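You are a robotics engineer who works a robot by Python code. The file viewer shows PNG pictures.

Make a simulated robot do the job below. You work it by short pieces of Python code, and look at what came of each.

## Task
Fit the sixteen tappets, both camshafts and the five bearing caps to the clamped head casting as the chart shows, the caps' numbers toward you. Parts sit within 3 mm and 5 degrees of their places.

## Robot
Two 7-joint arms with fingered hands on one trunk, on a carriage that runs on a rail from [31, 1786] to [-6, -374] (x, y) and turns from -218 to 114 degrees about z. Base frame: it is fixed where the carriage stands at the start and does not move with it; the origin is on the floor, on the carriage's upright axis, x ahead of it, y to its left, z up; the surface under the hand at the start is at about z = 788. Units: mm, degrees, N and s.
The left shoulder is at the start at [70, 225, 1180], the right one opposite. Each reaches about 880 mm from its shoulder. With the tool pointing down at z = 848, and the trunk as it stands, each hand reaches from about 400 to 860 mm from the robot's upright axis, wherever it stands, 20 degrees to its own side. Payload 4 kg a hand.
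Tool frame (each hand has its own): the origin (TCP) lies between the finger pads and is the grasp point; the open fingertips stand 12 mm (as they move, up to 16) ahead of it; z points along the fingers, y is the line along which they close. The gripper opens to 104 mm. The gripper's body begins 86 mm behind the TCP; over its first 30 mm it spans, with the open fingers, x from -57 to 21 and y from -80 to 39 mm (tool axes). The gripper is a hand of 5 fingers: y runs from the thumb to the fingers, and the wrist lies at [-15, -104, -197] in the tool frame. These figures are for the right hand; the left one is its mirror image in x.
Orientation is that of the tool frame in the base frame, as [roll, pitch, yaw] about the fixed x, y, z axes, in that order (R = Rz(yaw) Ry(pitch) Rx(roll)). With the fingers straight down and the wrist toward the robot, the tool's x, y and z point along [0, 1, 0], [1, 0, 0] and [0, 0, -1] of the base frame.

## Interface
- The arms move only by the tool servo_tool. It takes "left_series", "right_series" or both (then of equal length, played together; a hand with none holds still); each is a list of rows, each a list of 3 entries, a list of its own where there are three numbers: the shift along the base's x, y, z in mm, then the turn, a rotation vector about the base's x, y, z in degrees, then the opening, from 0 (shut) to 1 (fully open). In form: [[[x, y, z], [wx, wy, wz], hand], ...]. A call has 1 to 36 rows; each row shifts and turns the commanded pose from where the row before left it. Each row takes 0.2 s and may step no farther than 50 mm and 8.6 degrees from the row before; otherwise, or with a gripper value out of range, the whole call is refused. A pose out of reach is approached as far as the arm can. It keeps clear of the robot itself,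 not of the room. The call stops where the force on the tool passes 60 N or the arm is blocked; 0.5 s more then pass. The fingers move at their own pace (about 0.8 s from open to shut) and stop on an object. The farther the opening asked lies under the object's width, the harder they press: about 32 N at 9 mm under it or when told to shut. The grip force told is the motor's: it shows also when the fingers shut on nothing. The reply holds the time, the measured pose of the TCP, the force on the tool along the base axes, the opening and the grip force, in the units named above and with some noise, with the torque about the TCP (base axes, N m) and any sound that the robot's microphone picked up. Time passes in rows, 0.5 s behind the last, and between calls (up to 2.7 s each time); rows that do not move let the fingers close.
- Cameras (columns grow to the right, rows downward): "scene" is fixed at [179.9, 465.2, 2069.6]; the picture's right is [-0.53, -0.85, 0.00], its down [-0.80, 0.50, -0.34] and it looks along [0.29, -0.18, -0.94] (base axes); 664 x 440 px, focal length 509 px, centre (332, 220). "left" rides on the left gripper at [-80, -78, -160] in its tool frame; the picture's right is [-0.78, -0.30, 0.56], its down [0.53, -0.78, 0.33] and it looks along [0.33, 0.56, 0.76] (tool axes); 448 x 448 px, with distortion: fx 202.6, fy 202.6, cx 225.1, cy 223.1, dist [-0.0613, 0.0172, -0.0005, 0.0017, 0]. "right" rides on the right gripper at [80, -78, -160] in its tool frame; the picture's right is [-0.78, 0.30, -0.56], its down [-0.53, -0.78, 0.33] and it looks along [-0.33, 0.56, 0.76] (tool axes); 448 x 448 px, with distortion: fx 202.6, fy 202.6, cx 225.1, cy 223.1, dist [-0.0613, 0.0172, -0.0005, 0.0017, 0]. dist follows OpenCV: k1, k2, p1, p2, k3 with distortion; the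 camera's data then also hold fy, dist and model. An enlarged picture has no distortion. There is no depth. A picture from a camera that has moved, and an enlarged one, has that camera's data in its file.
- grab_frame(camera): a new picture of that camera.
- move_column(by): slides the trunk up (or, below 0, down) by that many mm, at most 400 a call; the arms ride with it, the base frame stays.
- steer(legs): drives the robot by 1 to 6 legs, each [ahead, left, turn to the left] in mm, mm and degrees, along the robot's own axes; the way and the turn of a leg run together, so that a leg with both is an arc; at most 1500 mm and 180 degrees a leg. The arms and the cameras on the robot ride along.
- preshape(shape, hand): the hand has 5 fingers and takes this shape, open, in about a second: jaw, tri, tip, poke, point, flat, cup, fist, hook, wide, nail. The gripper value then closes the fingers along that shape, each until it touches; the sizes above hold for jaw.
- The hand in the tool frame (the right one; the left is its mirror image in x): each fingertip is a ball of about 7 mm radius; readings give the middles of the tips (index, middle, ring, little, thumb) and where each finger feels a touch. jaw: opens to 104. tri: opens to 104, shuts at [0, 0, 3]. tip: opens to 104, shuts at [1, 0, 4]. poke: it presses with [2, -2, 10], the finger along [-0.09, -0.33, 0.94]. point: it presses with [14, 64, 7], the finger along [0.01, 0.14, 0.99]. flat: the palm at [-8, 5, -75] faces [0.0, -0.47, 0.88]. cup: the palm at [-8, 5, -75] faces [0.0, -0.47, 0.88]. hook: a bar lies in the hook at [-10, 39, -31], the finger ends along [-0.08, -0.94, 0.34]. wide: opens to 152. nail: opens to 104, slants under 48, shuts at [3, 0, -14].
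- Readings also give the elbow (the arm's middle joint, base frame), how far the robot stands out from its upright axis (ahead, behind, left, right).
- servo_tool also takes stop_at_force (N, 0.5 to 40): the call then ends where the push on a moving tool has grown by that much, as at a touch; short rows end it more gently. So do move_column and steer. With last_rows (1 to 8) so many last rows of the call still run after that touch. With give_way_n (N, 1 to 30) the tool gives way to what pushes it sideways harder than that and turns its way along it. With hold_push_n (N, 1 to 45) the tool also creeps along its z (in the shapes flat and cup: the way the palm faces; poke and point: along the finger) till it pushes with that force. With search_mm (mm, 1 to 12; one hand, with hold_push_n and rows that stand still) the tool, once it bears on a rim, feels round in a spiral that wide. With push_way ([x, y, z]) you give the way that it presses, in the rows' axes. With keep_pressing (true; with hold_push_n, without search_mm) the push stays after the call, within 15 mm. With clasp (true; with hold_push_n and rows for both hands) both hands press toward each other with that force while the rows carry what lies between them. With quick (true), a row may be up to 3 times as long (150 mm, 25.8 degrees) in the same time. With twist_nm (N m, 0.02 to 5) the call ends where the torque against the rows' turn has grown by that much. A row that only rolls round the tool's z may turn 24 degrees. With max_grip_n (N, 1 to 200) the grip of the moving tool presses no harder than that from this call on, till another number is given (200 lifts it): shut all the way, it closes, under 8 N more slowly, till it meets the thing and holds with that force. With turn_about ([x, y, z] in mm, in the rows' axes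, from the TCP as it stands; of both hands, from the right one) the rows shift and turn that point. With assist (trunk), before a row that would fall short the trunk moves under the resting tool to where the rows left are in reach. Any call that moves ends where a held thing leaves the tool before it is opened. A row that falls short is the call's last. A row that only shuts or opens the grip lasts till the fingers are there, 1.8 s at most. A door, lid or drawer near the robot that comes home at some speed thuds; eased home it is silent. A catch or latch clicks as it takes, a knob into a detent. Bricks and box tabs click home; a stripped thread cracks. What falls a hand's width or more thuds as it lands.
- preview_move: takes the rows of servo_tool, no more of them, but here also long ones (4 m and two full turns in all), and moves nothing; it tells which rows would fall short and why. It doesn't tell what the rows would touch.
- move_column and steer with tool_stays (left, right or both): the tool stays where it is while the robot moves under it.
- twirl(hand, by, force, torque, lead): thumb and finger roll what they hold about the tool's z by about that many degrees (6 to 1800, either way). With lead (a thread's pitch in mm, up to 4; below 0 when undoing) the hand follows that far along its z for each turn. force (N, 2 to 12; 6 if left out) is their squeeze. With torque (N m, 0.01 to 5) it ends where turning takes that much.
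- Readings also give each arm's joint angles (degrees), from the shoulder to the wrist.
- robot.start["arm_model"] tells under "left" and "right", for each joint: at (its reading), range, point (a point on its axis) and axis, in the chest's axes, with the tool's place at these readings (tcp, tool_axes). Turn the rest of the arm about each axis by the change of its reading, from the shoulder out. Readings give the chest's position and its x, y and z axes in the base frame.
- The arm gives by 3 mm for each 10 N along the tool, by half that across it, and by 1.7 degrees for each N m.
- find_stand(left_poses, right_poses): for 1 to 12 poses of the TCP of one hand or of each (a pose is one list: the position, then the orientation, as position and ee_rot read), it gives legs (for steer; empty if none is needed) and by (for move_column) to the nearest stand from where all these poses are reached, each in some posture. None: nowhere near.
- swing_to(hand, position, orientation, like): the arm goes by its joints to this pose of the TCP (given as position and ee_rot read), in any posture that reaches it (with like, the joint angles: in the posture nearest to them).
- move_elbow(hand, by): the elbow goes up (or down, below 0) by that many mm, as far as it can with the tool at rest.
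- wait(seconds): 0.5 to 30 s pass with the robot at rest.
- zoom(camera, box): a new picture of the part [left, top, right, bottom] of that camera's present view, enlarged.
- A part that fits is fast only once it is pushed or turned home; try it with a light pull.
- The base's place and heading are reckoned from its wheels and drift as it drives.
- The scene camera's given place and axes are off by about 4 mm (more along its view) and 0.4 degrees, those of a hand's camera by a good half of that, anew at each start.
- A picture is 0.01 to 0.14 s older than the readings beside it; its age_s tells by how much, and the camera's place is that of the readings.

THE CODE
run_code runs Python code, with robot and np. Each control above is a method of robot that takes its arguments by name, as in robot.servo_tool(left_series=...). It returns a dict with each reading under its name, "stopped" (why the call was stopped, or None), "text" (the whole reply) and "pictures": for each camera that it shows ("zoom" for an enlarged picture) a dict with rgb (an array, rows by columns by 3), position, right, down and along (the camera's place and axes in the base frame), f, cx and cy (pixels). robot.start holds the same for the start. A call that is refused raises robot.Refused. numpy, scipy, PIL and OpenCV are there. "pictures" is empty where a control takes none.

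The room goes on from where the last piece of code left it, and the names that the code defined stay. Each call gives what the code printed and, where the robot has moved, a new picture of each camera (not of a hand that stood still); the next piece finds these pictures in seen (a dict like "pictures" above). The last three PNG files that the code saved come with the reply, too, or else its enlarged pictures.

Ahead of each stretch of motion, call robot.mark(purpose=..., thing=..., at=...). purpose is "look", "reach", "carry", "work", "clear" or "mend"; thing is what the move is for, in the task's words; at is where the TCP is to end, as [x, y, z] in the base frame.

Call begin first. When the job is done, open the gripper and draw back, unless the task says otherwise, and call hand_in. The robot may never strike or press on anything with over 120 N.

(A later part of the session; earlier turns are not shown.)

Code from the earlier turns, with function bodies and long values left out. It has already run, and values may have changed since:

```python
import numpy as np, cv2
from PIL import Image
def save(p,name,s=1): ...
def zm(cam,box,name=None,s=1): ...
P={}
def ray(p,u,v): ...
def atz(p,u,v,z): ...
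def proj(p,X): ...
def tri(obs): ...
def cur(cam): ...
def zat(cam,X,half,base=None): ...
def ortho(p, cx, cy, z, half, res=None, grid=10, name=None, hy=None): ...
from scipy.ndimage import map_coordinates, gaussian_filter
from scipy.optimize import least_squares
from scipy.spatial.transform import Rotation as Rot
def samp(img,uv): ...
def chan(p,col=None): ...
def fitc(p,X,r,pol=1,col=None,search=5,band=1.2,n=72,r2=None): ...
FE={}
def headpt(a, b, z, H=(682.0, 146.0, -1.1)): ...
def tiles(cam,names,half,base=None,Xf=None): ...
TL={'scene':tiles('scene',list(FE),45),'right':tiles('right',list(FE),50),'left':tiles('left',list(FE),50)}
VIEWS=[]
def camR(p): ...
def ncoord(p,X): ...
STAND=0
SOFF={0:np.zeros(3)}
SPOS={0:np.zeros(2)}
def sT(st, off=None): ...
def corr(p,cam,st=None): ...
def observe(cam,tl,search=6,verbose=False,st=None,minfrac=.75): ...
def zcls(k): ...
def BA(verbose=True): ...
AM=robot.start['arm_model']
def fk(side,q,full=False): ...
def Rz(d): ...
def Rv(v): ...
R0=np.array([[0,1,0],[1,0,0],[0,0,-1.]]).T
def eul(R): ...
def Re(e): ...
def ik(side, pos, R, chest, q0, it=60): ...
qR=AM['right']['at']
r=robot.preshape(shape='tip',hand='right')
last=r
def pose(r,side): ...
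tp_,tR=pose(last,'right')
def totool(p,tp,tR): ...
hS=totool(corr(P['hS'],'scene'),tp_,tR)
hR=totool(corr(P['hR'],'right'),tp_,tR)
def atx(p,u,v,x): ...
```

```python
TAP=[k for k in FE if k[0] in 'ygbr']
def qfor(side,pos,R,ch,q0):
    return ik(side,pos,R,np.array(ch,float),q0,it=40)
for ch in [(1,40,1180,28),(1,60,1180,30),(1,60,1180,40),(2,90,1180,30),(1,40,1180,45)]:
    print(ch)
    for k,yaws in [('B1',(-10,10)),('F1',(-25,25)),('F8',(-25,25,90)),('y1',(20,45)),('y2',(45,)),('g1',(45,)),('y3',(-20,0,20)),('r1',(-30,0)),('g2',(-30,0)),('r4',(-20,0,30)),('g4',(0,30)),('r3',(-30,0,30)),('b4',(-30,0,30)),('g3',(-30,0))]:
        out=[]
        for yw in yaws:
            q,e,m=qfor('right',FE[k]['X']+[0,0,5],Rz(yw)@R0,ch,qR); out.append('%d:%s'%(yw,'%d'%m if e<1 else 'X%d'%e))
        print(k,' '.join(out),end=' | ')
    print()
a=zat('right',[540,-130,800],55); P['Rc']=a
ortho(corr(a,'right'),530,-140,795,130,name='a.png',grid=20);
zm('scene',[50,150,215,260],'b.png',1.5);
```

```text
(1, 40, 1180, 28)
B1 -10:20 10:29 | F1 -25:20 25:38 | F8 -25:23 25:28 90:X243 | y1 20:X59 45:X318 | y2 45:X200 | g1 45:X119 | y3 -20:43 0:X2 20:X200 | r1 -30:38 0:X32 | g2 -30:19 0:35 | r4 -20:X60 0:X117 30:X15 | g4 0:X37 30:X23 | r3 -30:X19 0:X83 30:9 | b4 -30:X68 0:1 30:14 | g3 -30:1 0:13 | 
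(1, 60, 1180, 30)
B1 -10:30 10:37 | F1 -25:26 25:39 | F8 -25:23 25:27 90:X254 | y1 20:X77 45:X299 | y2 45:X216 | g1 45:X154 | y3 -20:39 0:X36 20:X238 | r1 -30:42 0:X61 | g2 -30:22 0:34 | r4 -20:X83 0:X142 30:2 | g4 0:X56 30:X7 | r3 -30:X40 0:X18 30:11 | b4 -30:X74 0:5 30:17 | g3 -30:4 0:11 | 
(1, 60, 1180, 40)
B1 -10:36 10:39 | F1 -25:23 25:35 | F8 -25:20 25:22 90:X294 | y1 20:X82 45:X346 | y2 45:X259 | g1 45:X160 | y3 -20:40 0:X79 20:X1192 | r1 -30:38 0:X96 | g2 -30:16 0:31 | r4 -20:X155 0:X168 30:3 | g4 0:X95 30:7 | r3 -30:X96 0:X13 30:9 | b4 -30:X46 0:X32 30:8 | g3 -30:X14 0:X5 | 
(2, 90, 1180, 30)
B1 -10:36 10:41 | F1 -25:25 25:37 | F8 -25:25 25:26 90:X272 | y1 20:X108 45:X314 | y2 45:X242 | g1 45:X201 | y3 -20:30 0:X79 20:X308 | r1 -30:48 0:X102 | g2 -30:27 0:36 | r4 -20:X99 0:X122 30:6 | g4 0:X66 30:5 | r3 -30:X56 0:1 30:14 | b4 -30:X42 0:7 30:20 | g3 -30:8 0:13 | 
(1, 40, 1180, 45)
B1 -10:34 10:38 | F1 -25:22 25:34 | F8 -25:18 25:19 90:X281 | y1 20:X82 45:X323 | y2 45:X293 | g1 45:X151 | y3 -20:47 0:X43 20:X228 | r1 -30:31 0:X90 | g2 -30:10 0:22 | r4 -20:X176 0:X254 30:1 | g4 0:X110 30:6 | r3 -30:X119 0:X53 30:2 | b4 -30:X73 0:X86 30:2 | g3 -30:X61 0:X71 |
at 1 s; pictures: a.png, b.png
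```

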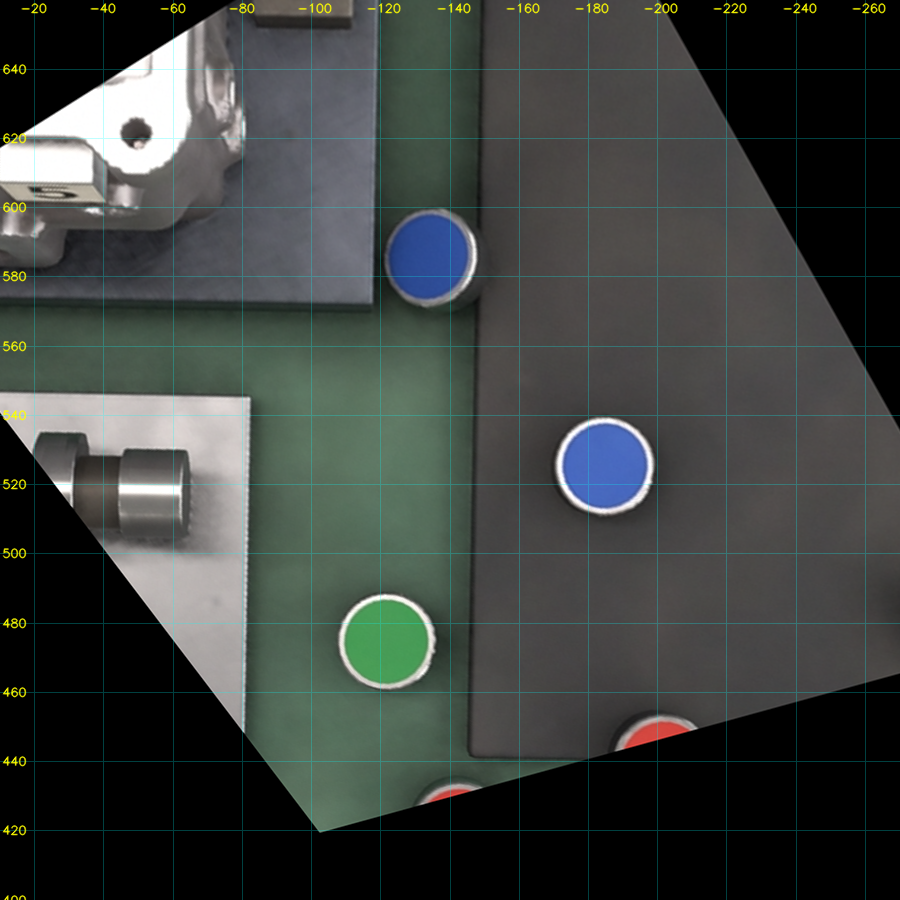

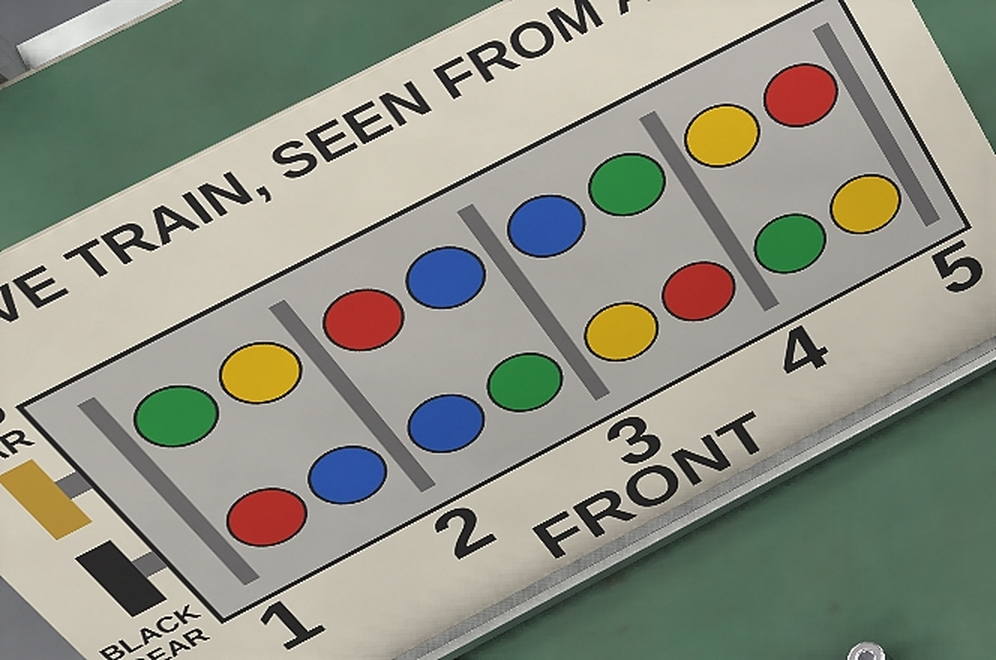

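```python
def rotax(a,th):
    return Rot.from_rotvec(np.outer(np.atleast_1d(th),a)).as_matrix()
def dec3(Rs,a1,a2,a3):
    # Rs = rot(a1,t1) rot(a2,t2) rot(a3,t3); two solutions
    v=Rs@a3; A=a1@a3-(a1@a2)*(a2@a3); B=a1@np.cross(a2,a3); Cc=v@a1-(a1@a2)*(a2@a3)
    ph=np.arctan2(B,A); dl=np.arccos(np.clip(Cc/np.hypot(A,B),-1,1)); out=[]
    for t2 in(ph+dl,ph-dl):
        w=rotax(a2,t2)@a3; wp=w-np.outer(w@a1,a1); vp=v-np.outer(v@a1,a1)
        t1=np.arctan2(np.cross(wp,vp)@a1,(wp*vp).sum(1))
        M=np.transpose(rotax(a1,t1)@rotax(a2,t2),(0,2,1))@Rs
        t3=Rot.from_matrix(M).as_rotvec()@a3; out.append(np.stack([t1,t2,t3],1))
    return out
def aik(side,pos,R,ch,n=72):
    m=AM[side]; ax=np.array(m['axis']); ax/=np.linalg.norm(ax,axis=1,keepdims=True); pt=np.array(m['point']); at=np.array(m['at']); rg=np.array(m['range'])
    Rc=Rz(ch[3]); p=Rc.T@(np.array(pos)-np.array(ch[:3])); Rt=Rc.T@R; Rh=np.array(m['tool_axes']).T
    S,E,W=pt[1],pt[3],pt[5]; Rd=Rt@Rh.T; Wt=p+Rd@(W-np.array(m['tcp'])); D=np.linalg.norm(Wt-S)
    t4=np.radians(np.linspace(rg[3,0],rg[3,1],143)-at[3]); ds=np.linalg.norm(rotax(ax[3],t4)@(W-E)+E-S,axis=1)
    i0=ds.argmax()
    if D>ds[i0] or D<ds[-1]: return None
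    t=np.interp(-D,-ds[i0:],t4[i0:]); R4=rotax(ax[3],t)[0]; u=(R4@(W-E)+E-S); u/=np.linalg.norm(u); w=(Wt-S)/D
    c=np.cross(u,w); Ra=Rot.from_rotvec(c/np.linalg.norm(c)*np.arccos(np.clip(u@w,-1,1))).as_matrix()
    Rs=rotax(w,np.arange(n)*2*np.pi/n)@Ra; Q=[]
    sw=dec3(np.transpose(Rs@R4,(0,2,1))@Rd,*ax[4:]); el=(Rs@(E-S)+S)@Rc.T+np.array(ch[:3])
    for s in dec3(Rs,*ax[:3]):
        for b in sw:
            q=np.degrees(np.c_[s,np.full(n,t),b])+at; q=(q+180)%360-180; Q.append(np.c_[q,el])
    Q=np.vstack(Q); mg=np.minimum(Q[:,:7]-rg[:,0],rg[:,1]-Q[:,:7]).min(1)
    return Q,mg
def margin(side,pos,R,ch,br,ret=False):
    r=aik(side,pos,R,ch)
    if r is None: return (-99,None) if ret else -99
    Q,mg=r; mg=np.where((Q[:,5]*br>0)&(Q[:,1]>-10),mg,-98); i=mg.argmax()
    return (mg[i],Q[i]) if ret else mg[i]
print(margin('right',[583.2,-201.7,1166.3],R0,(0,0,1180,0),1,True),margin('right',[583.2,-201.7,1166.3],R0,(0,0,1180,0),-1,True))
for ch in [(1,60,1180,20),(1,60,1180,30)]:
  for br in(1,-1):
    print(ch,br)
    for k in ['B1','F1','F4','F8','y1','y2','g1','y3','r1','g2','r4','g4','r3','b4','g3']:
        print(k,' '.join('%4d'%margin('right',FE[k]['X']+[0,0,5],Rz(yw)@R0,ch,br) for yw in range(-90,181,15)))
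ims=[]
for k in ['b2','b4','r3','g3','b1','g1']:
    X=FE[k]['X']; row=[]
    for cam in('scene','right'):
        p=corr(zat(cam,X,37.5),cam); u,v=proj(p,X)[0]; s=int(p['f']*28/((X-p['position'])@p['along']))
        im=Image.fromarray(p['rgb']).crop((int(u-s),int(v-s),int(u+s),int(v+s))).resize((220,220),Image.LANCZOS); row.append(np.array(im))
    ims.append(np.vstack(row))
Image.fromarray(np.hstack(ims)).save('a.png')
```

```text
(np.float64(39.07044004953531), array([ 127.6,   46.3, -107.9,  101.6,  -93.2,   72.8, -124.3,  270.7, -457.9, 1326.7])) (np.float64(39.07044004953531), array([ 127.6,   46.3, -107.9,  101.6,   86.8,  -72.8,   55.7,  270.7, -457.9, 1326.7]))
(1, 60, 1180, 20) 1
B1  -99  -99  -99  -99  -99  -99  -98   19   23    4   15  -99  -99  -99  -99  -99  -99  -99  -99
F1  -99  -99  -99  -99  -98   16   22   27   31   32    5   19   29   19  -99  -99  -99  -99  -99
F4   12   18   22   25   28   34   39   38   40   34   12   22   35   52   43   33   19  -99  -99
F8   17   18   20   24   28   32   31   32   34   14   18   32   49   48   39   30   24   18   14
y1  -99  -99   23   38   42   47   28   32   28  -99  -99  -99  -99  -99  -99  -99  -99  -99  -99
y2   23   34   39   37   35   37   42   23   27   41   33  -99  -99  -99  -99  -99  -99  -99  -99
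g1   24   28   32   30   28   25   27   37   19   31   45   61   50   41   30   19  -99  -99  -99
y3  -99   34   44   43   45   38   36   36   15  -99  -99  -99  -99  -99  -99  -99  -99  -99  -99
r1   38   40   36   35   39   32   32   33   49   34  -99  -99  -99  -99  -99  -99  -99  -99  -99
g2   34   39   32   24   25   34   40   44   46   50   53   44   34   25   18   14   14   18   24
r4   15   11    7    4    1   -3   -5    2    5    9   13   18   23   27   30   33   35   34   29
g4   18   18   16   12    9    4    0    8   12   16   21   26   31   36   40   43   39   34   28
r3   16   12    9    6    3   -3    6    8   12   17   22   26   31   35   38   40   36   31   26
b4   15   10    7    5   -2    4    9   13   17   22   27   32   36   39   42   43   31   26   23
g3   22   19   14    7   10   18   24   29   33   34   37   40   43   46   45   42   35   30   30
(1, 60, 1180, 20) -1
B1  -99  -99  -99  -99  -99  -99  -98   19   23   24   21  -99  -99  -99  -99  -99  -99  -99  -99
F1  -99  -99  -99  -99  -98   16   22   27   31   33   34   33   29   19  -99  -99  -99  -99  -99
F4   12   18   22   25   28   34   40   45   50   52   57   59   56   48   39   30   18  -99  -99
F8   16   18   20   24   28   32   31   32   34   39   44   51   51   42   35   28   23   18   14
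y1  -99  -99   23   38   45   47   46   40   28  -99  -99  -99  -99  -99  -99  -99  -99  -99  -99
y2   23   34   39   46   53   61   67   63   57   47   33  -99  -99  -99  -99  -99  -99  -99  -99
g1   24   28   32   39   46   47   48   50   55   61   63   53   44   36   28   19  -99  -99  -99
y3  -99   34   45   50   53   51   46   36   15  -99  -99  -99  -99  -99  -99  -99  -99  -99  -99
r1   38   44   53   63   67   62   63   59   49   34  -99  -99  -99  -99  -99  -99  -99  -99  -99
g2   34   46   44   43   44   45   45   44   42   40   40   36   29   23   17   11   10   18   24
r4    2    2    7    4    1    0    0    2    5    9   13   18   23   27   30   33   35   34   29
g4   -1    7   14   12    9    8    8    9   12   16   21   26   31   36   40   43   39   34   28
r3    4   10    9    6    4    4    6    8   12   17   22   26   31   35   38   40   36   31   26
b4   10   10    7    5    5    6    9   13   17   22   27   32   33   34   36   39   31   26   23
g3   22   19   17   16   17   20   24   29   32   31   28   27   26   29   33   32   27   30   30
(1, 60, 1180, 30) 1
B1  -99  -99  -99  -99   18   28   34   39   42   20   10   27   20  -99  -99  -99  -99  -99  -99
F1  -99  -99  -98   19   25   31   37   40   43   40   17   17   31   43   32  -99  -99  -99  -99
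F4   14   17   20   23   27   31   37   36   37   38   15   20   30   48   47   37   29   20   12
F8   14   16   19   22   27   25   24   25   28   21   27   29   50   48   40   33   26   21   16
y1  -99   29   43   41   41   43   34   36   36   27  -99  -99  -99  -99  -99  -99  -99  -99  -99
y2   30   33   39   35   33   34   41   30   34   40   46   30  -99  -99  -99  -99  -99  -99  -99
g1   25   27   31   28   23   21   24   35   27   31   48   66   54   43   34   27   20   16   15
y3   33   44   42   41   46   35   34   34   28  -99  -99  -99  -99  -99  -99  -99  -99  -99  -99
r1   41   38   44   42   42   42   46   50   51   37    9  -99  -99  -99  -99  -99  -99  -99  -99
g2   44   38   28   22   26   32   35   36   39   42   46   46   35   25   20   17   17   20   26
r4   10    6    2  -99  -99  -99  -99    0    3    7   11   16   20   23   26   29   30   30   29
g4   15   15   10    7    4   -1   -1    6    9   13   18   22   27   31   35   38   40   35   30
r3   12    7    4    2   -4   -2    4    7   11   16   20   25   29   32   35   37   37   37   34
b4   11    7    4    0   -2    6    9   13   17   22   27   31   33   35   38   41   40   39   36
g3   20   17   10    6   14   21   25   30   34   34   33   33   35   37   39   41   41   41   40
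(1, 60, 1180, 30) -1
B1  -99  -99  -99  -99   18   28   34   39   43   44   44   39   20  -99  -99  -99  -99  -99  -99
F1  -99  -99  -98   19   25   31   37   43   47   50   51   50   48   43   32  -99  -99  -99  -99
F4   14   17   20   23   27   31   38   41   41   43   47   52   59   50   43   34   26   19   12
F8   11   16   19   22   27   25   24   25   28   32   37   44   50   43   36   30   26   21   15
y1  -99   29   44   51   57   58   56   51   43   27  -99  -99  -99  -99  -99  -99  -99  -99  -99
y2   30   33   39   45   54   62   66   70   65   57   46   30  -99  -99  -99  -99  -99  -99  -99
g1   25   27   31   39   42   41   42   45   49   55   62   53   45   38   31   24   20   14   13
y3   33   46   53   58   59   57   52   43   28  -99  -99  -99  -99  -99  -99  -99  -99  -99  -99
r1   43   44   53   50   49   50   50   49   48   37    9  -99  -99  -99  -99  -99  -99  -99  -99
g2   42   41   38   39   40   41   39   37   37   33   28   26   25   22   18   10   14   20   26
r4    4    2    2  -99  -99  -99  -99    0    3    7   11   16   20   23   26   29   30   30   29
g4    2    5   10    7    4    3    4    6    9   13   18   22   27   31   35   38   40   35   30
r3    7    7    4    2    1    2    4    7   11   16   20   25   29   32   35   37   37   37   32
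b4   11    7    4    3    4    6    9   13   17   22   25   25   28   31   34   38   37   31   27
g3   20   17   16   16   18   21   25   30   29   25   23   23   27   27   31   28   28   31   34
at 1 s; pictures: a.png
```

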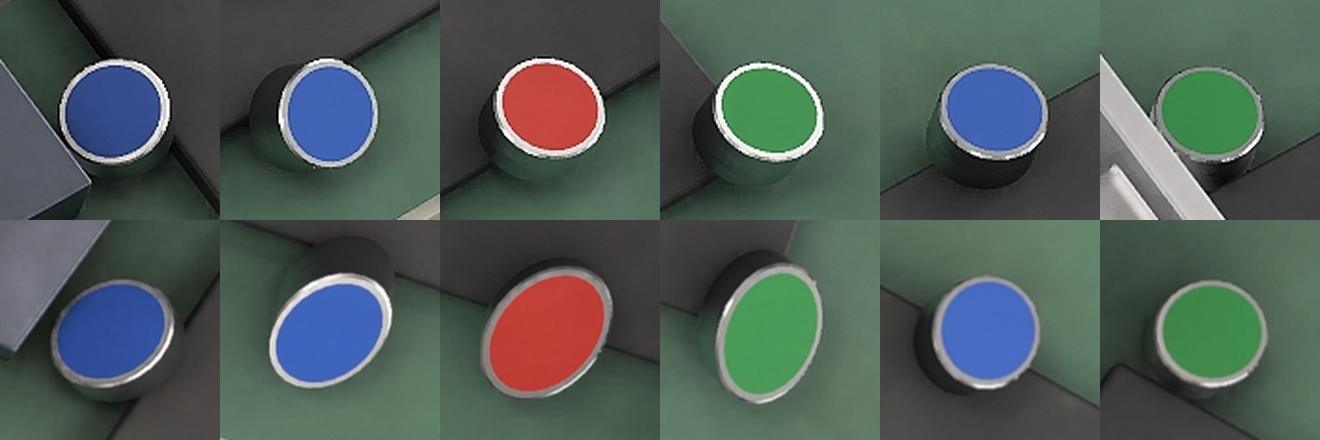

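```python
def disc_edge(q,X,col,n=90,rmin=7,rmax=17,N=None):
    """subpixel outline of a coloured top; returns pixels and mask"""
    img=gaussian_filter(chan(q,col),0.6); th=np.arange(n)*2*np.pi/n
    N=np.array([0,0,1.]) if N is None else N
    e1=np.cross([0,1,0],N); e1/=np.linalg.norm(e1); e2=np.cross(N,e1)
    e=np.outer(np.cos(th),e1)+np.outer(np.sin(th),e2); t=np.arange(0,rmax,.1)
    uv=proj(q,(X+e[:,None]*t[None,:,None]).reshape(-1,3)); I=samp(img,uv).reshape(n,-1); uv=uv.reshape(n,-1,2)
    v0=np.median(I[:,:50]); out=[]
    for i in range(n):
        k=np.where(I[i]<v0*.5)[0]
        if len(k)==0 or t[k[0]]<rmin: continue
        k=k[0]; a=(I[i,k-1]-v0*.5)/(I[i,k-1]-I[i,k]); out.append(uv[i,k-1]*(1-a)+uv[i,k]*a)
    return np.array(out)
def rays(q,uv):
    d=((uv[:,0]-q['cx'])/q['f'])[:,None]*q['right']+((uv[:,1]-q['cy'])/q['f'])[:,None]*q['down']+q['along']
    return d/np.linalg.norm(d,axis=1,keepdims=True)
def fitdisc(qs,X,col,R=12.0,zprior=None,tiltsd=30,N0=None,freeR=False):
    E=[(q['position'],rays(q,disc_edge(q,X,col,N=N0))) for q in qs]
    def res(v):
        N=np.r_[np.tan(np.radians(v[3:5])),1]; N/=np.linalg.norm(N); o=[]
        for p,d in E:
            s=((v[:3]-p)@N)/(d@N); o.append((np.linalg.norm(p+d*s[:,None]-v[:3],axis=1)-(v[5] if freeR else R))/.15)
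        o.append(v[3:5]/tiltsd); o.append([(v[5]-R)/1])
        if zprior: o.append([(v[2]-zprior[0])/zprior[1]])
        return np.concatenate(o)
    v0=np.r_[X,0,0,R]
    if N0 is not None: v0[3:5]=np.degrees(np.arctan(N0[:2]/N0[2]))
    f=least_squares(res,v0,loss='cauchy',f_scale=1.5); v=f.x
    N=np.r_[np.tan(np.radians(v[3:5])),1]; N/=np.linalg.norm(N)
    return dict(c=v[:3],tilt=v[3:5],N=N,r=v[5],med=np.median(np.abs(f.fun))*.15,n=[len(d) for p,d in E])
TD={}
for k in TAP:
    qs=[corr(TL[c][k],c) for c in('scene','right') if k in TL[c] and not(c=='right' and k in('r1','g2'))]
    d=fitdisc(qs,FE[k]['X'],k[0],freeR=True,zprior=(804,3)); TD[k]=d; print(k,d['c'],d['tilt'],round(d['r'],2),round(d['med'],2),d['n'])
Image.new('RGB',(8,8)).save('a.png')
```

```text
y1 [ 838.2 -186.7  801.8] [-0.2 -0.2] 12.07 0.1 [90, 90]
y2 [ 784.5 -166.   801.6] [-0.  -0.2] 12.06 0.03 [90, 90]
y3 [ 784.4 -366.3  802.4] [-0.9 -0.3] 11.97 0.14 [90, 90]
y4 [ 584.6 -346.7  804.2] [-0.1 -0.2] 12.01 0.1 [90, 90]
g1 [ 684.  -164.9  800.6] [-0.3  0.7] 11.93 0.05 [90, 90]
g2 [ 557.2 -445.2  804. ] [ 0.3 -0.4] 11.94 0.02 [90]
g3 [ 440.  -371.1  804.1] [-0.3 -0.4] 11.98 0.14 [90, 90]
g4 [ 474.9 -121.5  799.5] [-0.6 -0.1] 11.97 0.04 [90, 90]
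b1 [ 665.2 -254.8  807.6] [-0.7  0.7] 11.9 0.14 [90, 90]
b2 [ 584.4 -133.5  803.7] [ 0.  20.9] 11.89 0.06 [90, 90]
b3 [ 524.9 -183.2  807. ] [-0.2  0.1] 11.92 0.03 [90, 90]
b4 [ 425.2 -265.2  801.6] [-24.6   1.2] 12.01 0.15 [90, 90]
r1 [ 674.9 -439.7  804. ] [-0.2 -0.4] 11.95 0.02 [90]
r2 [ 482.8 -288.8  805.2] [ 0.9 -1.1] 12.1 0.07 [90, 90]
r3 [ 440.7 -199.9  806.4] [ 1.2 -1.1] 12.12 0.06 [90, 90]
r4 [ 420.6 -142.3  799.1] [ 0.4 -0.9] 12.11 0.09 [90, 90]
at 1 s; pictures: a.png
```

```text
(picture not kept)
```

```python
for ch in [(2,110,1180,20),(2,90,1180,24)]:
    print(ch,list(range(-60,91,15)))
    for k in ['B1','F1','F8','y1','y2','g1','y3','r1','g2','r4','g4','r3','b4','g3','b2']:
        print(k,' '.join('%4d'%margin('right',FE[k]['X']+[0,0,5],Rz(yw)@R0,ch,1) for yw in range(-60,91,15)), margin('right',FE[k]['X']+[0,0,5],Rz(15)@R0,ch,1,True)[1])
for k in TAP: FE[k]['X']=TD[k]['c'].copy()
MAT={'y4','g3','b1','b3','r2','r3'}
def zcls(k):
    if k in MAT: return 'm'
    return {'w':'w','T':'T','B':'B','F':'B','y':'t','g':'t','b':'t','r':'t'}.get(k[0],k[0])
for v in VIEWS:
    for k in('b2','b4'): v['obs'].pop(k,None)
BA()
for k in TAP: print(k,FE[k]['X'])
```

```text
(2, 110, 1180, 20) [-60, -45, -30, -15, 0, 15, 30, 45, 60, 75, 90]
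B1  -99  -99  -98   19   26   31   34   11   15   29  -99 [  83.5    8.4  -90.1   52.9 -125.5   63.  -121.5  471.8    9.5 1141.5]
F1  -98   14   20   26   32   36   39   36    8   20   36 [  88.4   13.2  -99.3   74.5 -125.4   68.1 -103.3  479.9  -17.9 1167.3]
F8   22   25   31   30   30   31   28   13   21   37   52 [  34.7   64.3  -34.2  112.6 -132.5   72.5 -138.   344.9 -325.6 1059.9]
y1   24   37   43   41   33   34   16  -99  -99  -99  -99 [  74.9   15.2  100.7   36.9  128.    53.5  115.4  473.8  -72.6 1092.4]
y2   39   36   36   39   36   27   32   42   24  -99  -99 [  84.2    4.7  115.4   62.8  124.8   54.    95.9  475.    -5.9 1137.2]
g1   33   31   27   26   30   31   24   34   53   58   47 [  81.5   76.6 -110.3   90.9 -118.5   28.7 -140.6  345.6 -351.8 1158.8]
y3   37   43   41   39   34   15  -99  -99  -99  -99  -99 [  56.    54.2  -36.2   17.1  -91.    51.8  129.3  407.7 -267.9 1076.9]
r1   38   40   45   32   33   46   31  -99  -99  -99  -99 [  59.5   82.2  -93.2   48.5  -34.6   35.8  122.6  311.8 -372.3 1145.6]
g2   34   28   33   43   43   45   49   53   44   31  -99 [  36.   101.1  -85.8   75.6   -8.5   22.8  102.4  235.9 -403.5 1218. ]
r4    6    3    1   -7    2    5    9   13   18   22   26 [ -56.7  140.4  -27.6  138.6  147.3   58.4  -14.5  431.5 -211.5 1305.9]
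g4   14   11    8    1    4   11   15   19   24   29   34 [ -43.5   62.1   16.8  132.4 -150.2   54.1 -135.4  162.  -394.  1055.2]
r3    9    7    0    2    9   13   17   22   27   32   36 [ -47.6  133.7  -38.   130.7  135.1   48.6  -10.2  398.4 -255.9 1320.9]
b4   10    3    2   11   14   19   24   29   34   38   42 [ -38.3  127.2  -51.7  124.7  120.1   44.9   -4.2  362.2 -296.6 1324. ]
g3   14   10   17   25   31   32   33   35   38   41   44 [  26.8  114.9  -92.6  106.4   66.2   13.7   27.9  199.3 -394.8 1291.2]
b2   28   25   18   14   16   26   23   28   36   52   58 [ -12.7   71.    -5.9  113.2 -137.5   49.5 -140.8  249.4 -380.9 1065.9]
(2, 90, 1180, 24) [-60, -45, -30, -15, 0, 15, 30, 45, 60, 75, 90]
B1  -99  -99  -98   23   30   34   37   15   13   31  -99 [  83.4   11.8  -89.9   54.7 -126.4   64.3 -119.2  483.6    3.3 1141.4]
F1  -98   16   22   28   34   38   42   38   12   18   33 [  91.3   15.4 -103.9   75.4 -122.7   66.8  -99.7  490.8  -17.  1182.8]
F8   21   24   29   28   27   28   31   13   24   34   51 [  27.    66.1  -26.5  115.3 -133.8   74.  -135.5  357.4 -334.5 1058.2]
y1   34   42   41   46   33   37   31  -99  -99  -99  -99 [  78.5   15.4  109.2   45.2  123.7   52.7  108.9  489.4  -57.8 1109.3]
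y2   39   36   34   37   41   28   32   46   35  -99  -99 [  84.5    5.7  115.4   67.8  127.1   55.2   93.8  483.8    1.7 1139.2]
g1   32   29   26   24   27   35   24   33   52   60   50 [  81.7   81.2 -111.3   94.4 -123.2   29.3 -134.8  355.7 -363.5 1162.7]
y3   44   44   47   39   36   31  -99  -99  -99  -99  -99 [  38.4   61.   -21.1   33.6  -96.6   51.7  140.1  387.5 -306.2 1057.3]
r1   37   37   47   31   31   46   41   20  -99  -99  -99 [  -2.4   87.7  -31.9   55.4  -36.7   32.5  125.5  310.  -390.6 1155.1]
g2   31   25   29   38   39   41   44   48   51   39   28 [  38.   105.5  -93.1   79.9    4.9   20.3   91.9  251.8 -409.6 1235.8]
r4    4    1  -99  -99    0    3    6   10   15   19   24 [ -61.4  143.7  -29.1  140.8  147.8   65.7   -8.8  465.4 -179.1 1292.9]
g4   13    9    7    0    1    9   12   16   21   26   31 [ -50.1   60.7   21.1  134.8 -153.7   54.6 -130.7  178.  -406.2 1062.8]
r3    7    5   -2    0    7   10   14   19   24   29   33 [ -51.7  135.5  -40.3  133.3  135.7   55.8   -6.7  434.3 -234.7 1312.7]
b4    7    1    0    9   12   16   21   26   31   35   38 [ -42.2  127.9  -54.3  127.4  121.7   52.    -3.2  398.7 -284.4 1317.4]
g3   12    9   16   24   29   30   31   32   35   37   40 [ -29.9   19.9   68.8  109.4 -118.8   82.1  142.    74.7 -269.7  904.6]
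b2   26   23   18   13   14   24   31   26   34   48   54 [ -23.9   66.2    7.1  116.  -139.9   52.9 -141.4  251.  -387.  1048.4]
rms [0.03 0.03 0.04]
scene [-0.15 -2.17  0.18 -0.28  0.1   0.07] sd [2.21 1.88 4.21 0.08 0.1  0.12]
left [-0.37  0.2   1.36  0.12  0.05  0.04] sd [1.22 1.21 1.87 0.13 0.12 0.11]
right [-0.08  0.57 -0.95  0.18  0.07 -0.21] sd [1.27 1.18 1.94 0.11 0.1  0.12]
{'B': (910.43, 2.86), 'T': (928.47, 2.79), 'm': (808.74, 3.41), 't': (800.83, 3.4), 'w': (934.34, 2.77)} sd xy [1.94 1.55]
y1 [ 839.3 -188.5  800.8]
y2 [ 785.4 -167.7  800.8]
y3 [ 786.3 -369.5  800.8]
y4 [ 584.2 -346.7  808.7]
g1 [ 684.2 -166.4  800.8]
g2 [ 559.5 -451.   800.8]
g3 [ 440.  -371.4  808.7]
g4 [ 474.8 -123.1  800.8]
b1 [ 665.3 -256.3  808.7]
b2 [ 584.4 -133.5  800.8]
b3 [ 524.8 -184.7  808.7]
b4 [ 425.2 -265.2  800.8]
r1 [ 677.7 -445.   800.8]
r2 [ 482.7 -289.6  808.7]
r3 [ 440.7 -201.2  808.7]
r4 [ 420.6 -143.9  800.8]
at 1 s; pictures: none, as the robot has not moved
```

```python
FE['b2']['X'][2]=804; FE['b4']['X'][2]=802.5
CAMP0=[]
for X in [[480,390,825],[480,270,825],[480,150,825],[480,40,825]]:
    CAMP0.append(('left',zat('left',X,55)))
CAMP0.append(('right',zat('right',[480,-20,825],55)))
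for X in [[480,-20,825],[500,380,825]]: CAMP0.append(('scene',zat('scene',X,40)))
robot.mark(purpose='reach',thing='tappets',at=[617,121,1166])
r=robot.steer(legs=[[1.9,110,0],[0,0,20]]); print(r['text']); last=r
Image.new('RGB',(8,8)).save('a.png')
```

```text
time: 3.3
left_position: [408.1, 504.3, 1115.4]
left_ee_rot: [-179.9, 0.0, 109.9]
left_contact_force: [-0.1, 0.4, 1.2]
left_ft_torque: [0.02, 0.01, -0.02]
left_grip_width: 103.6
left_grasp_force: 0.1
left_shape: jaw
left_fingertips: [[-6.0, 57.0, 3.3], [10.5, 59.6, 4.1], [27.9, 59.9, 0.0], [43.3, 58.0, -19.1], [-0.1, -59.3, 2.0]]
left_joint angles: [74.4, 52.2, -44.6, 119.3, 63.9, -103.3, 51.6]
left_elbow: [106.0, 661.6, 1134.9]
right_position: [617.5, 114.0, 1165.5]
right_ee_rot: [180.0, 0.0, 109.8]
right_contact_force: [0.2, -0.1, -0.7]
right_ft_torque: [0.0, -0.03, -0.01]
right_grip_width: 104.0
right_grasp_force: 0.0
right_shape: tip
right_fingertips: [[1.0, 58.0, 1.9], [-9.3, -3.5, -47.8], [-24.8, -7.3, -55.5], [-37.2, -8.9, -61.4], [-0.2, -59.5, 2.2]]
right_joint angles: [95.3, 44.8, -64.6, 101.6, -111.1, 96.1, -129.3]
right_elbow: [457.8, -212.5, 1211.9]
trunk travel left (down, up): [-675.0, 265.0]
robot x, y, heading: [2.5, 108.0, 19.6]
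stands out: [794.0, 367.0, 1820.0, 700.0]
chest position: [2.1, 106.7, 1179.4]
chest axes: [[0.9406, 0.3396, 0.0], [-0.3396, 0.9406, 0.001], [0.0003, -0.0009, 1.0]]
at 3 s; pictures: scene, right, left, a.png
```

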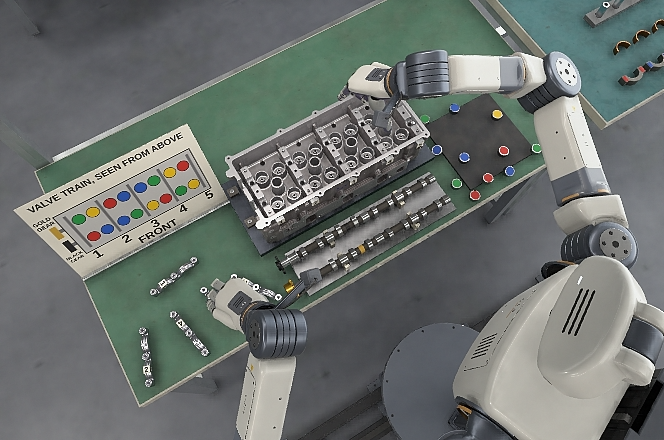

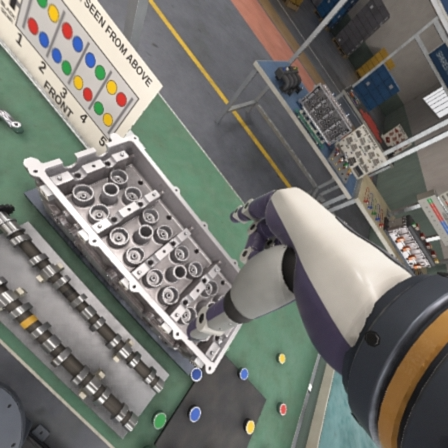

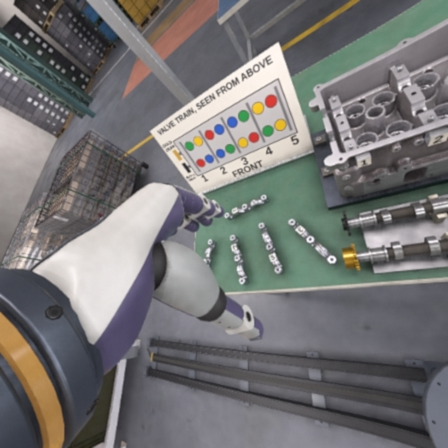

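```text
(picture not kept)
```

```python
STAND=1; SOFF[1]=np.zeros(3); SPOS[1]=np.array([2.0,107.])
def look(cam,names=None,half=50,search=5,verbose=False,minfrac=.75):
    names=names or [k for k in FE if k not in('b2','b4') and k not in GONE]
    b=corr(cur(cam),cam)
    tl=tiles(cam,names,half,base=b); v=observe(cam,tl,search=search,verbose=verbose,minfrac=minfrac); return tl,v
GONE=set()
T1={}
for c in('right','left','scene'):
    T1[c],v=look(c,half=45 if c=='scene' else 50,search=7); print(c,list(v['obs']) if v else None)
BA()
Image.new('RGB',(8,8)).save('a.png')
```

```text
right ['w2', 'w3', 'w4', 'T2', 'B3', 'B4', 'F4', 'T3', 'B5', 'F5', 'B6', 'B7', 'F6', 'b1', 'w1', 'T1', 'B1', 'F1', 'B2', 'F2', 'F3', 'y3', 'y4', 'b3', 'r1', 'g4']
left ['w2', 'T1', 'B1', 'F1', 'B2', 'F2']
scene ['w1', 'w2', 'w3', 'w4', 'T1', 'B1', 'F1', 'B2', 'F2', 'T2', 'B3', 'F3', 'B4', 'F4', 'T3', 'B5', 'F5', 'B6', 'F6', 'w5', 'F7', 'F8', 'y4', 'g1', 'b1', 'r2', 'g4', 'b3', 'r3', 'r4', 'g3']
rms [0.03 0.06 0.05 0.06 0.04 0.03]
scene [-0.94 -1.82  0.89 -0.27  0.17  0.04] sd [2.05 1.76 3.98 0.07 0.08 0.12]
left [0.27 0.49 1.15 0.09 0.11 0.05] sd [1.18 1.17 1.86 0.11 0.1  0.1 ]
right [ 0.23 -0.03 -1.55  0.12  0.14 -0.29] sd [1.24 1.14 1.92 0.09 0.09 0.11]
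stand 1 [-0.05  0.21 -0.  ] [0.87 1.47 0.08]
{'B': (910.21, 2.81), 'T': (928.25, 2.75), 'm': (808.8, 3.28), 't': (800.91, 3.3), 'w': (934.13, 2.72)} sd xy [1.9  1.49]
at 3 s; pictures: a.png
```

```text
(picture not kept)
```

```python
W=np.array([FE['w%d'%i]['X'] for i in range(1,6)])
hy=np.degrees(np.arctan2(-(W[0,0]-W[4,0]),W[0,1]-W[4,1])); HEAD=[W[2,0],W[2,1],hy]
def hp(a,b,z): return headpt(a,b,z,HEAD)
def tohead(X):
    X=np.array(X,float); return (X-[HEAD[0],HEAD[1],0])@Rz(HEAD[2])
print(HEAD)
for k in FE:
    if k[0] in 'wBFT': print(k,tohead(FE[k]['X'])[:2],end='; ')
print()
for k,X in {'hFR':(590,-69),'hF4':(591,21),'hB4':(789,16),'hB3':(791,131),'hB2':(793,233),'hF2':(595,236),'hBR':(787,-75),'hF3':(593,131)}.items():
    FE[k]=dict(X=np.array([X[0]-2,X[1],946.]),r=3.0,pol=1)
HN=[k for k in FE if k[0]=='h']
for c in('right','scene','left'):
    tl,v=look(c,HN+['w2','w3','w4'],half=45 if c=='scene' else 50,search=6,verbose=False); print(c,list(v['obs']) if v else None)
BA()
for k in HN: print(k,tohead(FE[k]['X']))
p=corr(zat('right',hp(-40,0,940),60),'right'); zr=FE['hF4']['X'][2]
ortho(p,640,146,zr,75,name='a.png'); ortho(p,680,146,934.1,85,name='b.png');
```

```text
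[np.float64(678.7100507707539), np.float64(145.46906383394756), np.float64(-1.0521285466784132)]
w1 [  0.2 214.5]; w2 [  0.  107.8]; w3 [0. 0.]; w4 [   0.1 -106.6]; w5 [   0.2 -210.1]; T1 [ -0.1 161.2]; B1 [ 39.4 185.1]; F1 [-39.5 185.3]; B2 [ 39.3 137.4]; F2 [-39.5 137.4]; T2 [-0.1 54.1]; B3 [39.3 78. ]; F3 [-39.6  77.9]; B4 [39.3 30.2]; F4 [-39.6  30. ]; T3 [ -0.2 -53.2]; B5 [ 39.3 -29.3]; F5 [-39.6 -29.3]; B6 [ 39.3 -77.1]; F6 [-39.6 -77.1]; T4 [  -0.1 -158.4]; B7 [  39.3 -134.5]; F7 [ -39.5 -134.6]; B8 [  39.3 -182.3]; F8 [ -39.5 -182.4]; 
right ['hF3', 'w2', 'w3', 'w4', 'hF4', 'hB4', 'hB2', 'hF2', 'hFR']
scene ['hF4', 'hB3', 'hB2', 'hF3', 'w2', 'w3', 'w4', 'hFR', 'hF2']
left ['hB2', 'w2']
rms [0.03 0.06 0.05 0.06 0.04 0.03 0.03 0.02 0.05]
scene [-1.15 -1.73  1.09 -0.27  0.19  0.04] sd [2.01 1.72 3.94 0.07 0.08 0.12]
left [0.41 0.56 1.05 0.08 0.12 0.05] sd [1.18 1.17 1.84 0.11 0.1  0.1 ]
right [ 0.31 -0.11 -1.71  0.11  0.16 -0.3 ] sd [1.24 1.13 1.89 0.09 0.08 0.11]
stand 1 [-0.02  0.09  0.  ] [0.84 1.42 0.07]
{'B': (910.22, 2.78), 'T': (928.25, 2.72), 'h': (946.02, 2.7), 'm': (808.91, 3.24), 't': (801.0, 3.26), 'w': (934.1, 2.69)} sd xy [1.86 1.43]
hFR [ -86.8 -218.5  946. ]
hF4 [ -86.7 -127.5  946. ]
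hB4 [ 108.4 -127.7  946. ]
hB3 [108.6 -12.9 946. ]
hB2 [108.6  88.8 946. ]
hF2 [-87.1  88.8 946. ]
hBR [ 110.3 -218.5  946. ]
hF3 [-87.1 -12.9 946. ]
at 3 s; pictures: a.png, b.png
```

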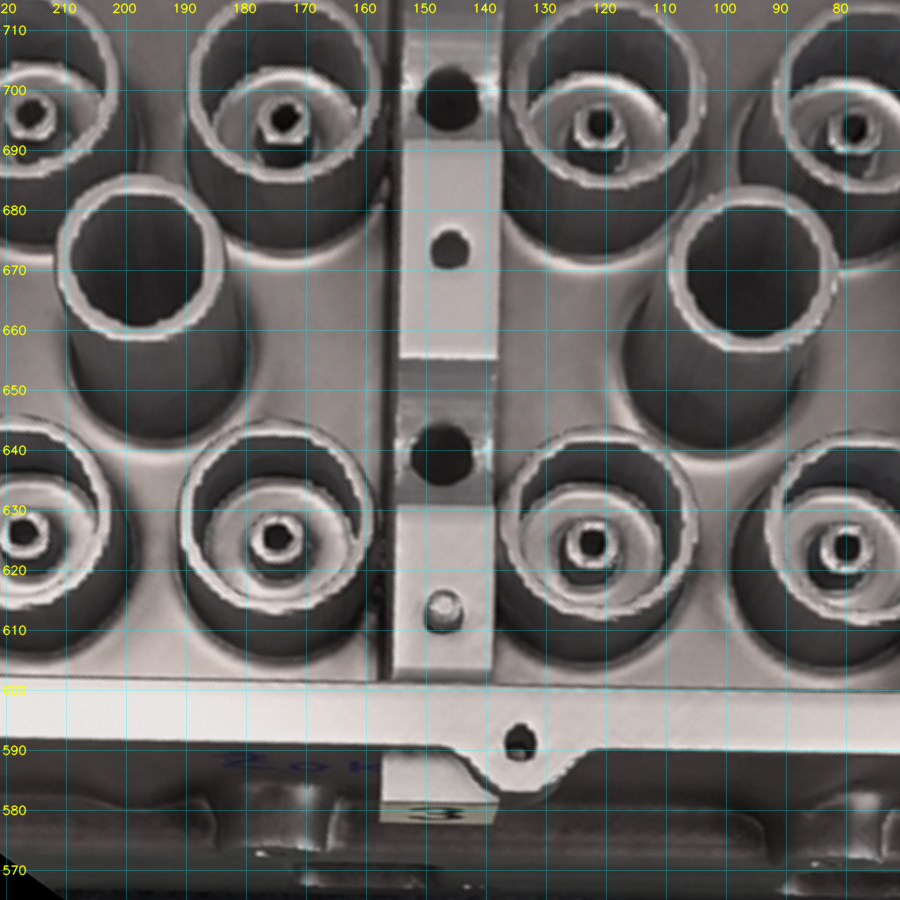

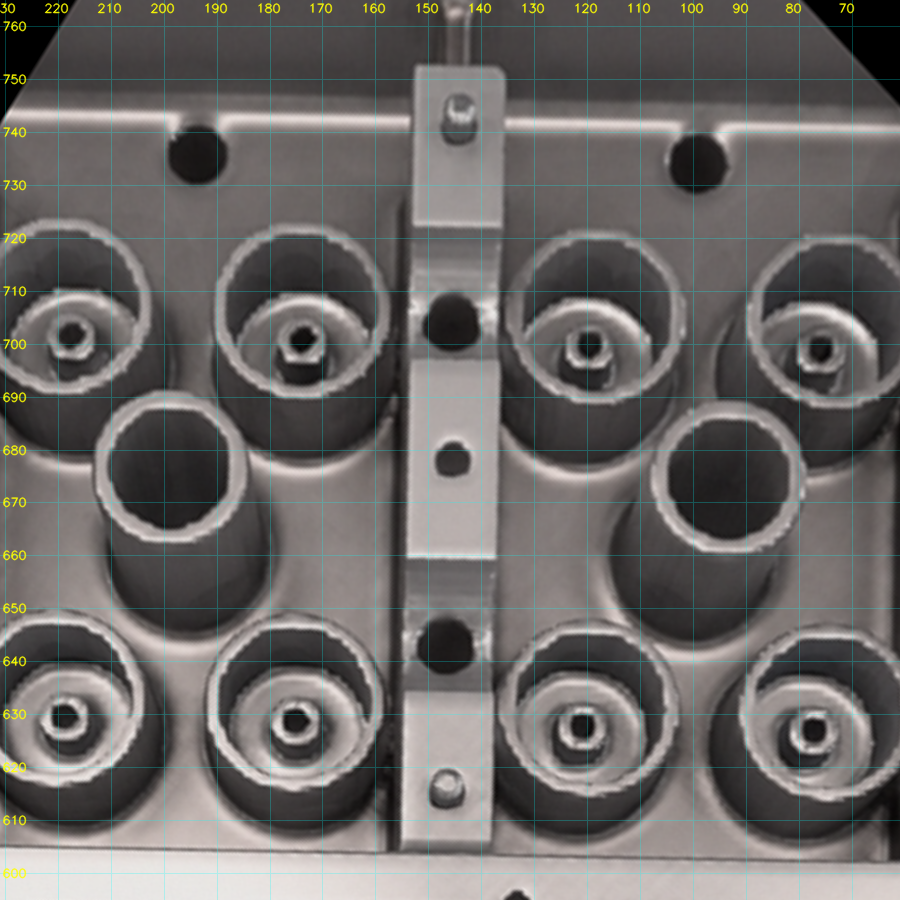

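```python
from scipy.spatial.transform import Slerp
OPEN={'left':1.0,'right':1.0}
def chest():
    a=np.array(last['chest axes']); return np.r_[last['chest position'],np.degrees(np.arctan2(a[0][1],a[0][0]))]
def dense(wps):
    """wps: dicts p,R,o(opening),v(mm/row on the leg that ends here),b(blend radius). returns dense samples"""
    n=len(wps); Pn=[np.array(w['p'],float) for w in wps]
    L=[max(np.linalg.norm(Pn[i+1]-Pn[i]),1e-3) for i in range(n-1)]
    b=[0]+[min(wps[i].get('b',40),L[i-1]*(.5 if i>1 else .9),L[i]*(.5 if i<n-2 else .9)) for i in range(1,n-1)]+[0]
    pts=[];us=[]
    for i in range(n-1):
        d=(Pn[i+1]-Pn[i])/L[i]
        for s in np.linspace(b[i],L[i]-b[i+1],30,endpoint=(i==n-2)): pts.append(Pn[i]+d*s); us.append(i+s/L[i])
        if i<n-2:
            d2=(Pn[i+2]-Pn[i+1])/L[i+1]; A=Pn[i+1]-d*b[i+1]; C=Pn[i+1]+d2*b[i+1]; u0=i+1-b[i+1]/L[i]; u1=i+1+b[i+1]/L[i+1]
            for t in np.linspace(0,1,30,endpoint=False):
                pts.append((1-t)**2*A+2*t*(1-t)*Pn[i+1]+t*t*C); us.append((1-t)**2*u0+2*t*(1-t)*(i+1)+t*t*u1)
    pts=np.array(pts); us=np.clip(np.maximum.accumulate(us),0,n-1)
    Rs=Slerp(np.arange(n),Rot.from_matrix([w['R'] for w in wps]))(us)
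    o=np.interp(us,np.arange(n),[w['o'] for w in wps])
    v=np.array([wps[min(int(u)+1,n-1)].get('v',46) for u in us],float)
    return pts,Rs,o,v
def plan(side,wps,acc=13,w=7.6,start=None):
    p0,Rr=start if start is not None else pose(last,side)
    W=[dict(p=p0,R=Rr,o=OPEN[side])]
    for x in wps:
        x=dict(x); x.setdefault('R',W[-1]['R']); x.setdefault('o',W[-1]['o']); W.append(x)
    pts,Rs,o,v=dense(W)
    ds=np.linalg.norm(np.diff(pts,axis=0),axis=1); da=np.degrees((Rs[1:]*Rs[:-1].inv()).magnitude())
    de=np.maximum(np.maximum(ds,da*46/w),1e-6); vm=np.minimum(v[1:]*de/np.maximum(ds,1e-9),46)
    vv=np.r_[min(6,vm[0]),np.minimum(vm[:-1],vm[1:]),min(3,vm[-1])]
    for i in range(len(de)): vv[i+1]=min(vv[i+1],np.sqrt(vv[i]**2+2*acc*de[i]))
    for i in range(len(de)-1,-1,-1): vv[i]=min(vv[i],np.sqrt(vv[i+1]**2+2*acc*de[i]))
    T=np.r_[0,np.cumsum(2*de/(vv[1:]+vv[:-1]))]; N=max(1,int(np.ceil(T[-1]-.15))); ts=np.linspace(0,T[-1],N+1); ts[-1]=T[-1]
    Pp=np.stack([np.interp(ts,T,pts[:,i]) for i in range(3)],1); RR=Slerp(T,Rs)(ts); oo=np.interp(ts,T,o)
    return dict(side=side,P=Pp,R=RR,o=oo)
def rows(pl):
    Rs,_=sT(STAND); dP=np.diff(pl['P'],axis=0)@Rs; dR=(pl['R'][1:]*pl['R'][:-1].inv()).as_rotvec(degrees=True)@Rs
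    return [[[float(x) for x in dP[i]],[float(x) for x in dR[i]],float(np.clip(pl['o'][i+1],0,1))] for i in range(len(dP))]
def still(o,n=1): return [[[0,0,0],[0,0,0],float(o)] for _ in range(n)]
def brief(r,side):
    p,R=pose(r,side)
    print(side,'t',r['time'],'p',p,'yaw %.1f'%((eul(R)[2]-90+180)%360-180),'zax',R[:,2]*57.3,'F',r[side+'_contact_force'],'T',r[side+'_ft_torque'],'w',r[side+'_grip_width'],'g',r[side+'_grasp_force'],'stop',r['stopped'])
    print('   q',r[side+'_joint angles'],'el',r[side+'_elbow'],'tips',r[side+'_fingertips'][0],r[side+'_fingertips'][4],{k:v for k,v in r.items() if side in k and 'touch' in k or 'sound' in k or 'heard' in k})
    known=('time','left_','right_','trunk travel','robot x','stands out','chest ')
    for l in r['text'].split('\n'):
        if l.strip() and not l.startswith(known): print('   >',l)
def go(side,rw,quiet=False,**kw):
    global last
    r=robot.servo_tool(**{side+'_series':rw},**kw); last=r; OPEN[side]=rw[-1][2]
    if not quiet: brief(r,side)
    return r
def pv(side,rw):
    r=robot.preview_move(**{side+'_series':rw}); print(len(rw),'rows:',r['text'][:700]); return r
def mark(purpose,thing,at): robot.mark(purpose=purpose,thing=thing,at=[round(float(x),1) for x in at])
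X=FE['b1']['X']; Rp=Rz(-5)@R0
pl=plan('right',[dict(p=[X[0],X[1]+10,1040],R=Rp,o=.5,b=120),dict(p=X+[0,0,30],R=Rp,o=44/104)])
print(pl['P']); r=pv('right',rows(pl)); print(r.keys())
```

```text
[[ 617.5  114.1 1165.5]
 [ 619.1  102.  1161.3]
 [ 622.2   78.2 1153. ]
 [ 626.9   41.9 1140.4]
 [ 632.5   -1.2 1125.4]
 [ 638.2  -44.5 1110.4]
 [ 643.8  -87.8 1095.3]
 [ 649.5 -131.  1080.3]
 [ 654.9 -172.8 1061.6]
 [ 659.5 -208.8 1033.4]
 [ 662.7 -234.9  995.7]
 [ 664.3 -249.1  952. ]
 [ 664.6 -253.6  906.7]
 [ 664.6 -255.3  871.1]
 [ 664.6 -256.5  848.5]
 [ 664.6 -256.9  838.9]]
15 rows: every row is in reach
right fingertips at the last pose, as now bent (base frame): [[724.0, -260.0, 838.0], [662.0, -265.0, 887.0], [657.0, -280.0, 895.0], [654.0, -292.0, 901.0], [606.0, -251.0, 838.0]]
dict_keys(['stopped', 'text', 'every row is in reach', 'right fingertips at the last pose, as now bent (base frame)', 'pictures'])
at 3 s; pictures: scene
```

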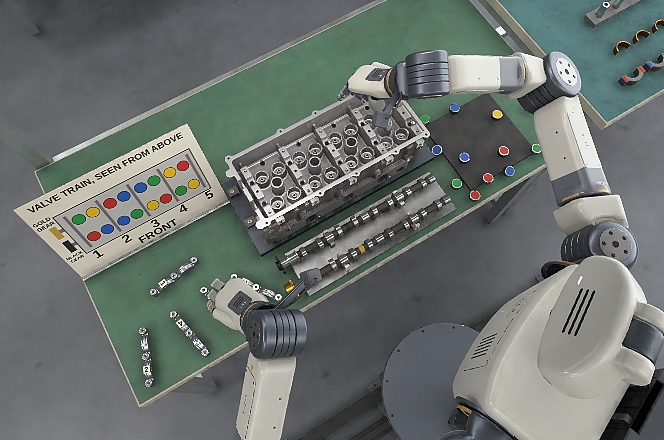

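```python
mark('reach','blue tappet',X+[0,0,30])
r=go('right',rows(pl))
tl,v=look('right',half=45,verbose=True)
BA()
P['h1']=zm('right',[130,190,290,350],'a.png',2)
zm('scene',[420,50,531,124],'b.png',1.5);
```

```text
right t 6.8 p [ 664.9 -254.4  839.1] yaw -4.9 zax [ -0.1   0.2 -57.3] F [0.1, 0.1, -0.2] T [0.02, 0.04, 0.03] w 44.9 g 0.0 stop None
   q [55.5, 86.5, -78.4, 95.0, -125.4, 39.7, -126.7] el [290.2, -385.4, 1159.2] tips [0.1, 28.7, 3.8] [0.2, -29.5, 3.1] {}
   > right joints allow a turn about the tool's z of: [170.0, -20.0]
right y1 True (array([-1.7,  0.8,  0. ]), 12.01, 50, 0.06, 1.0)
right y2 True (array([-1.3,  0.6,  0. ]), 12.01, 50, 0.05, 1.0)
right y4 True (array([0.3, 1.8, 0. ]), 11.96, 50, 0.05, 1.0)
right g2 True (array([0.6, 2.4, 0. ]), 11.93, 48, 0.06, 1.0)
right y3 False None
right g1 True (array([-0.5,  0.5,  0. ]), 11.98, 50, 0.02, 1.0)
right b1 True (array([-0.3,  1.3,  0. ]), 12.0, 50, 0.03, 1.0)
right r1 False None
rms [0.03 0.06 0.05 0.06 0.04 0.03 0.03 0.02 0.05 0.03]
scene [-1.27 -2.37 -0.22 -0.3   0.12  0.03] sd [1.67 1.38 1.81 0.06 0.07 0.1 ]
left [0.27 0.35 2.71 0.08 0.08 0.04] sd [1.14 1.06 1.61 0.1  0.1  0.09]
right [ 0.53 -0.77 -0.19  0.14  0.13 -0.28] sd [1.11 1.01 1.63 0.06 0.08 0.09]
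stand 1 [-0.03  0.22 -0.  ] [0.6  0.9  0.07]
{'B': (908.25, 1.77), 'T': (926.34, 1.77), 'h': (944.13, 1.82), 'm': (806.36, 1.81), 't': (798.45, 1.79), 'w': (932.2, 1.76)} sd xy [1.37 1.19]
at 7 s; pictures: scene, right, a.png, b.png
```

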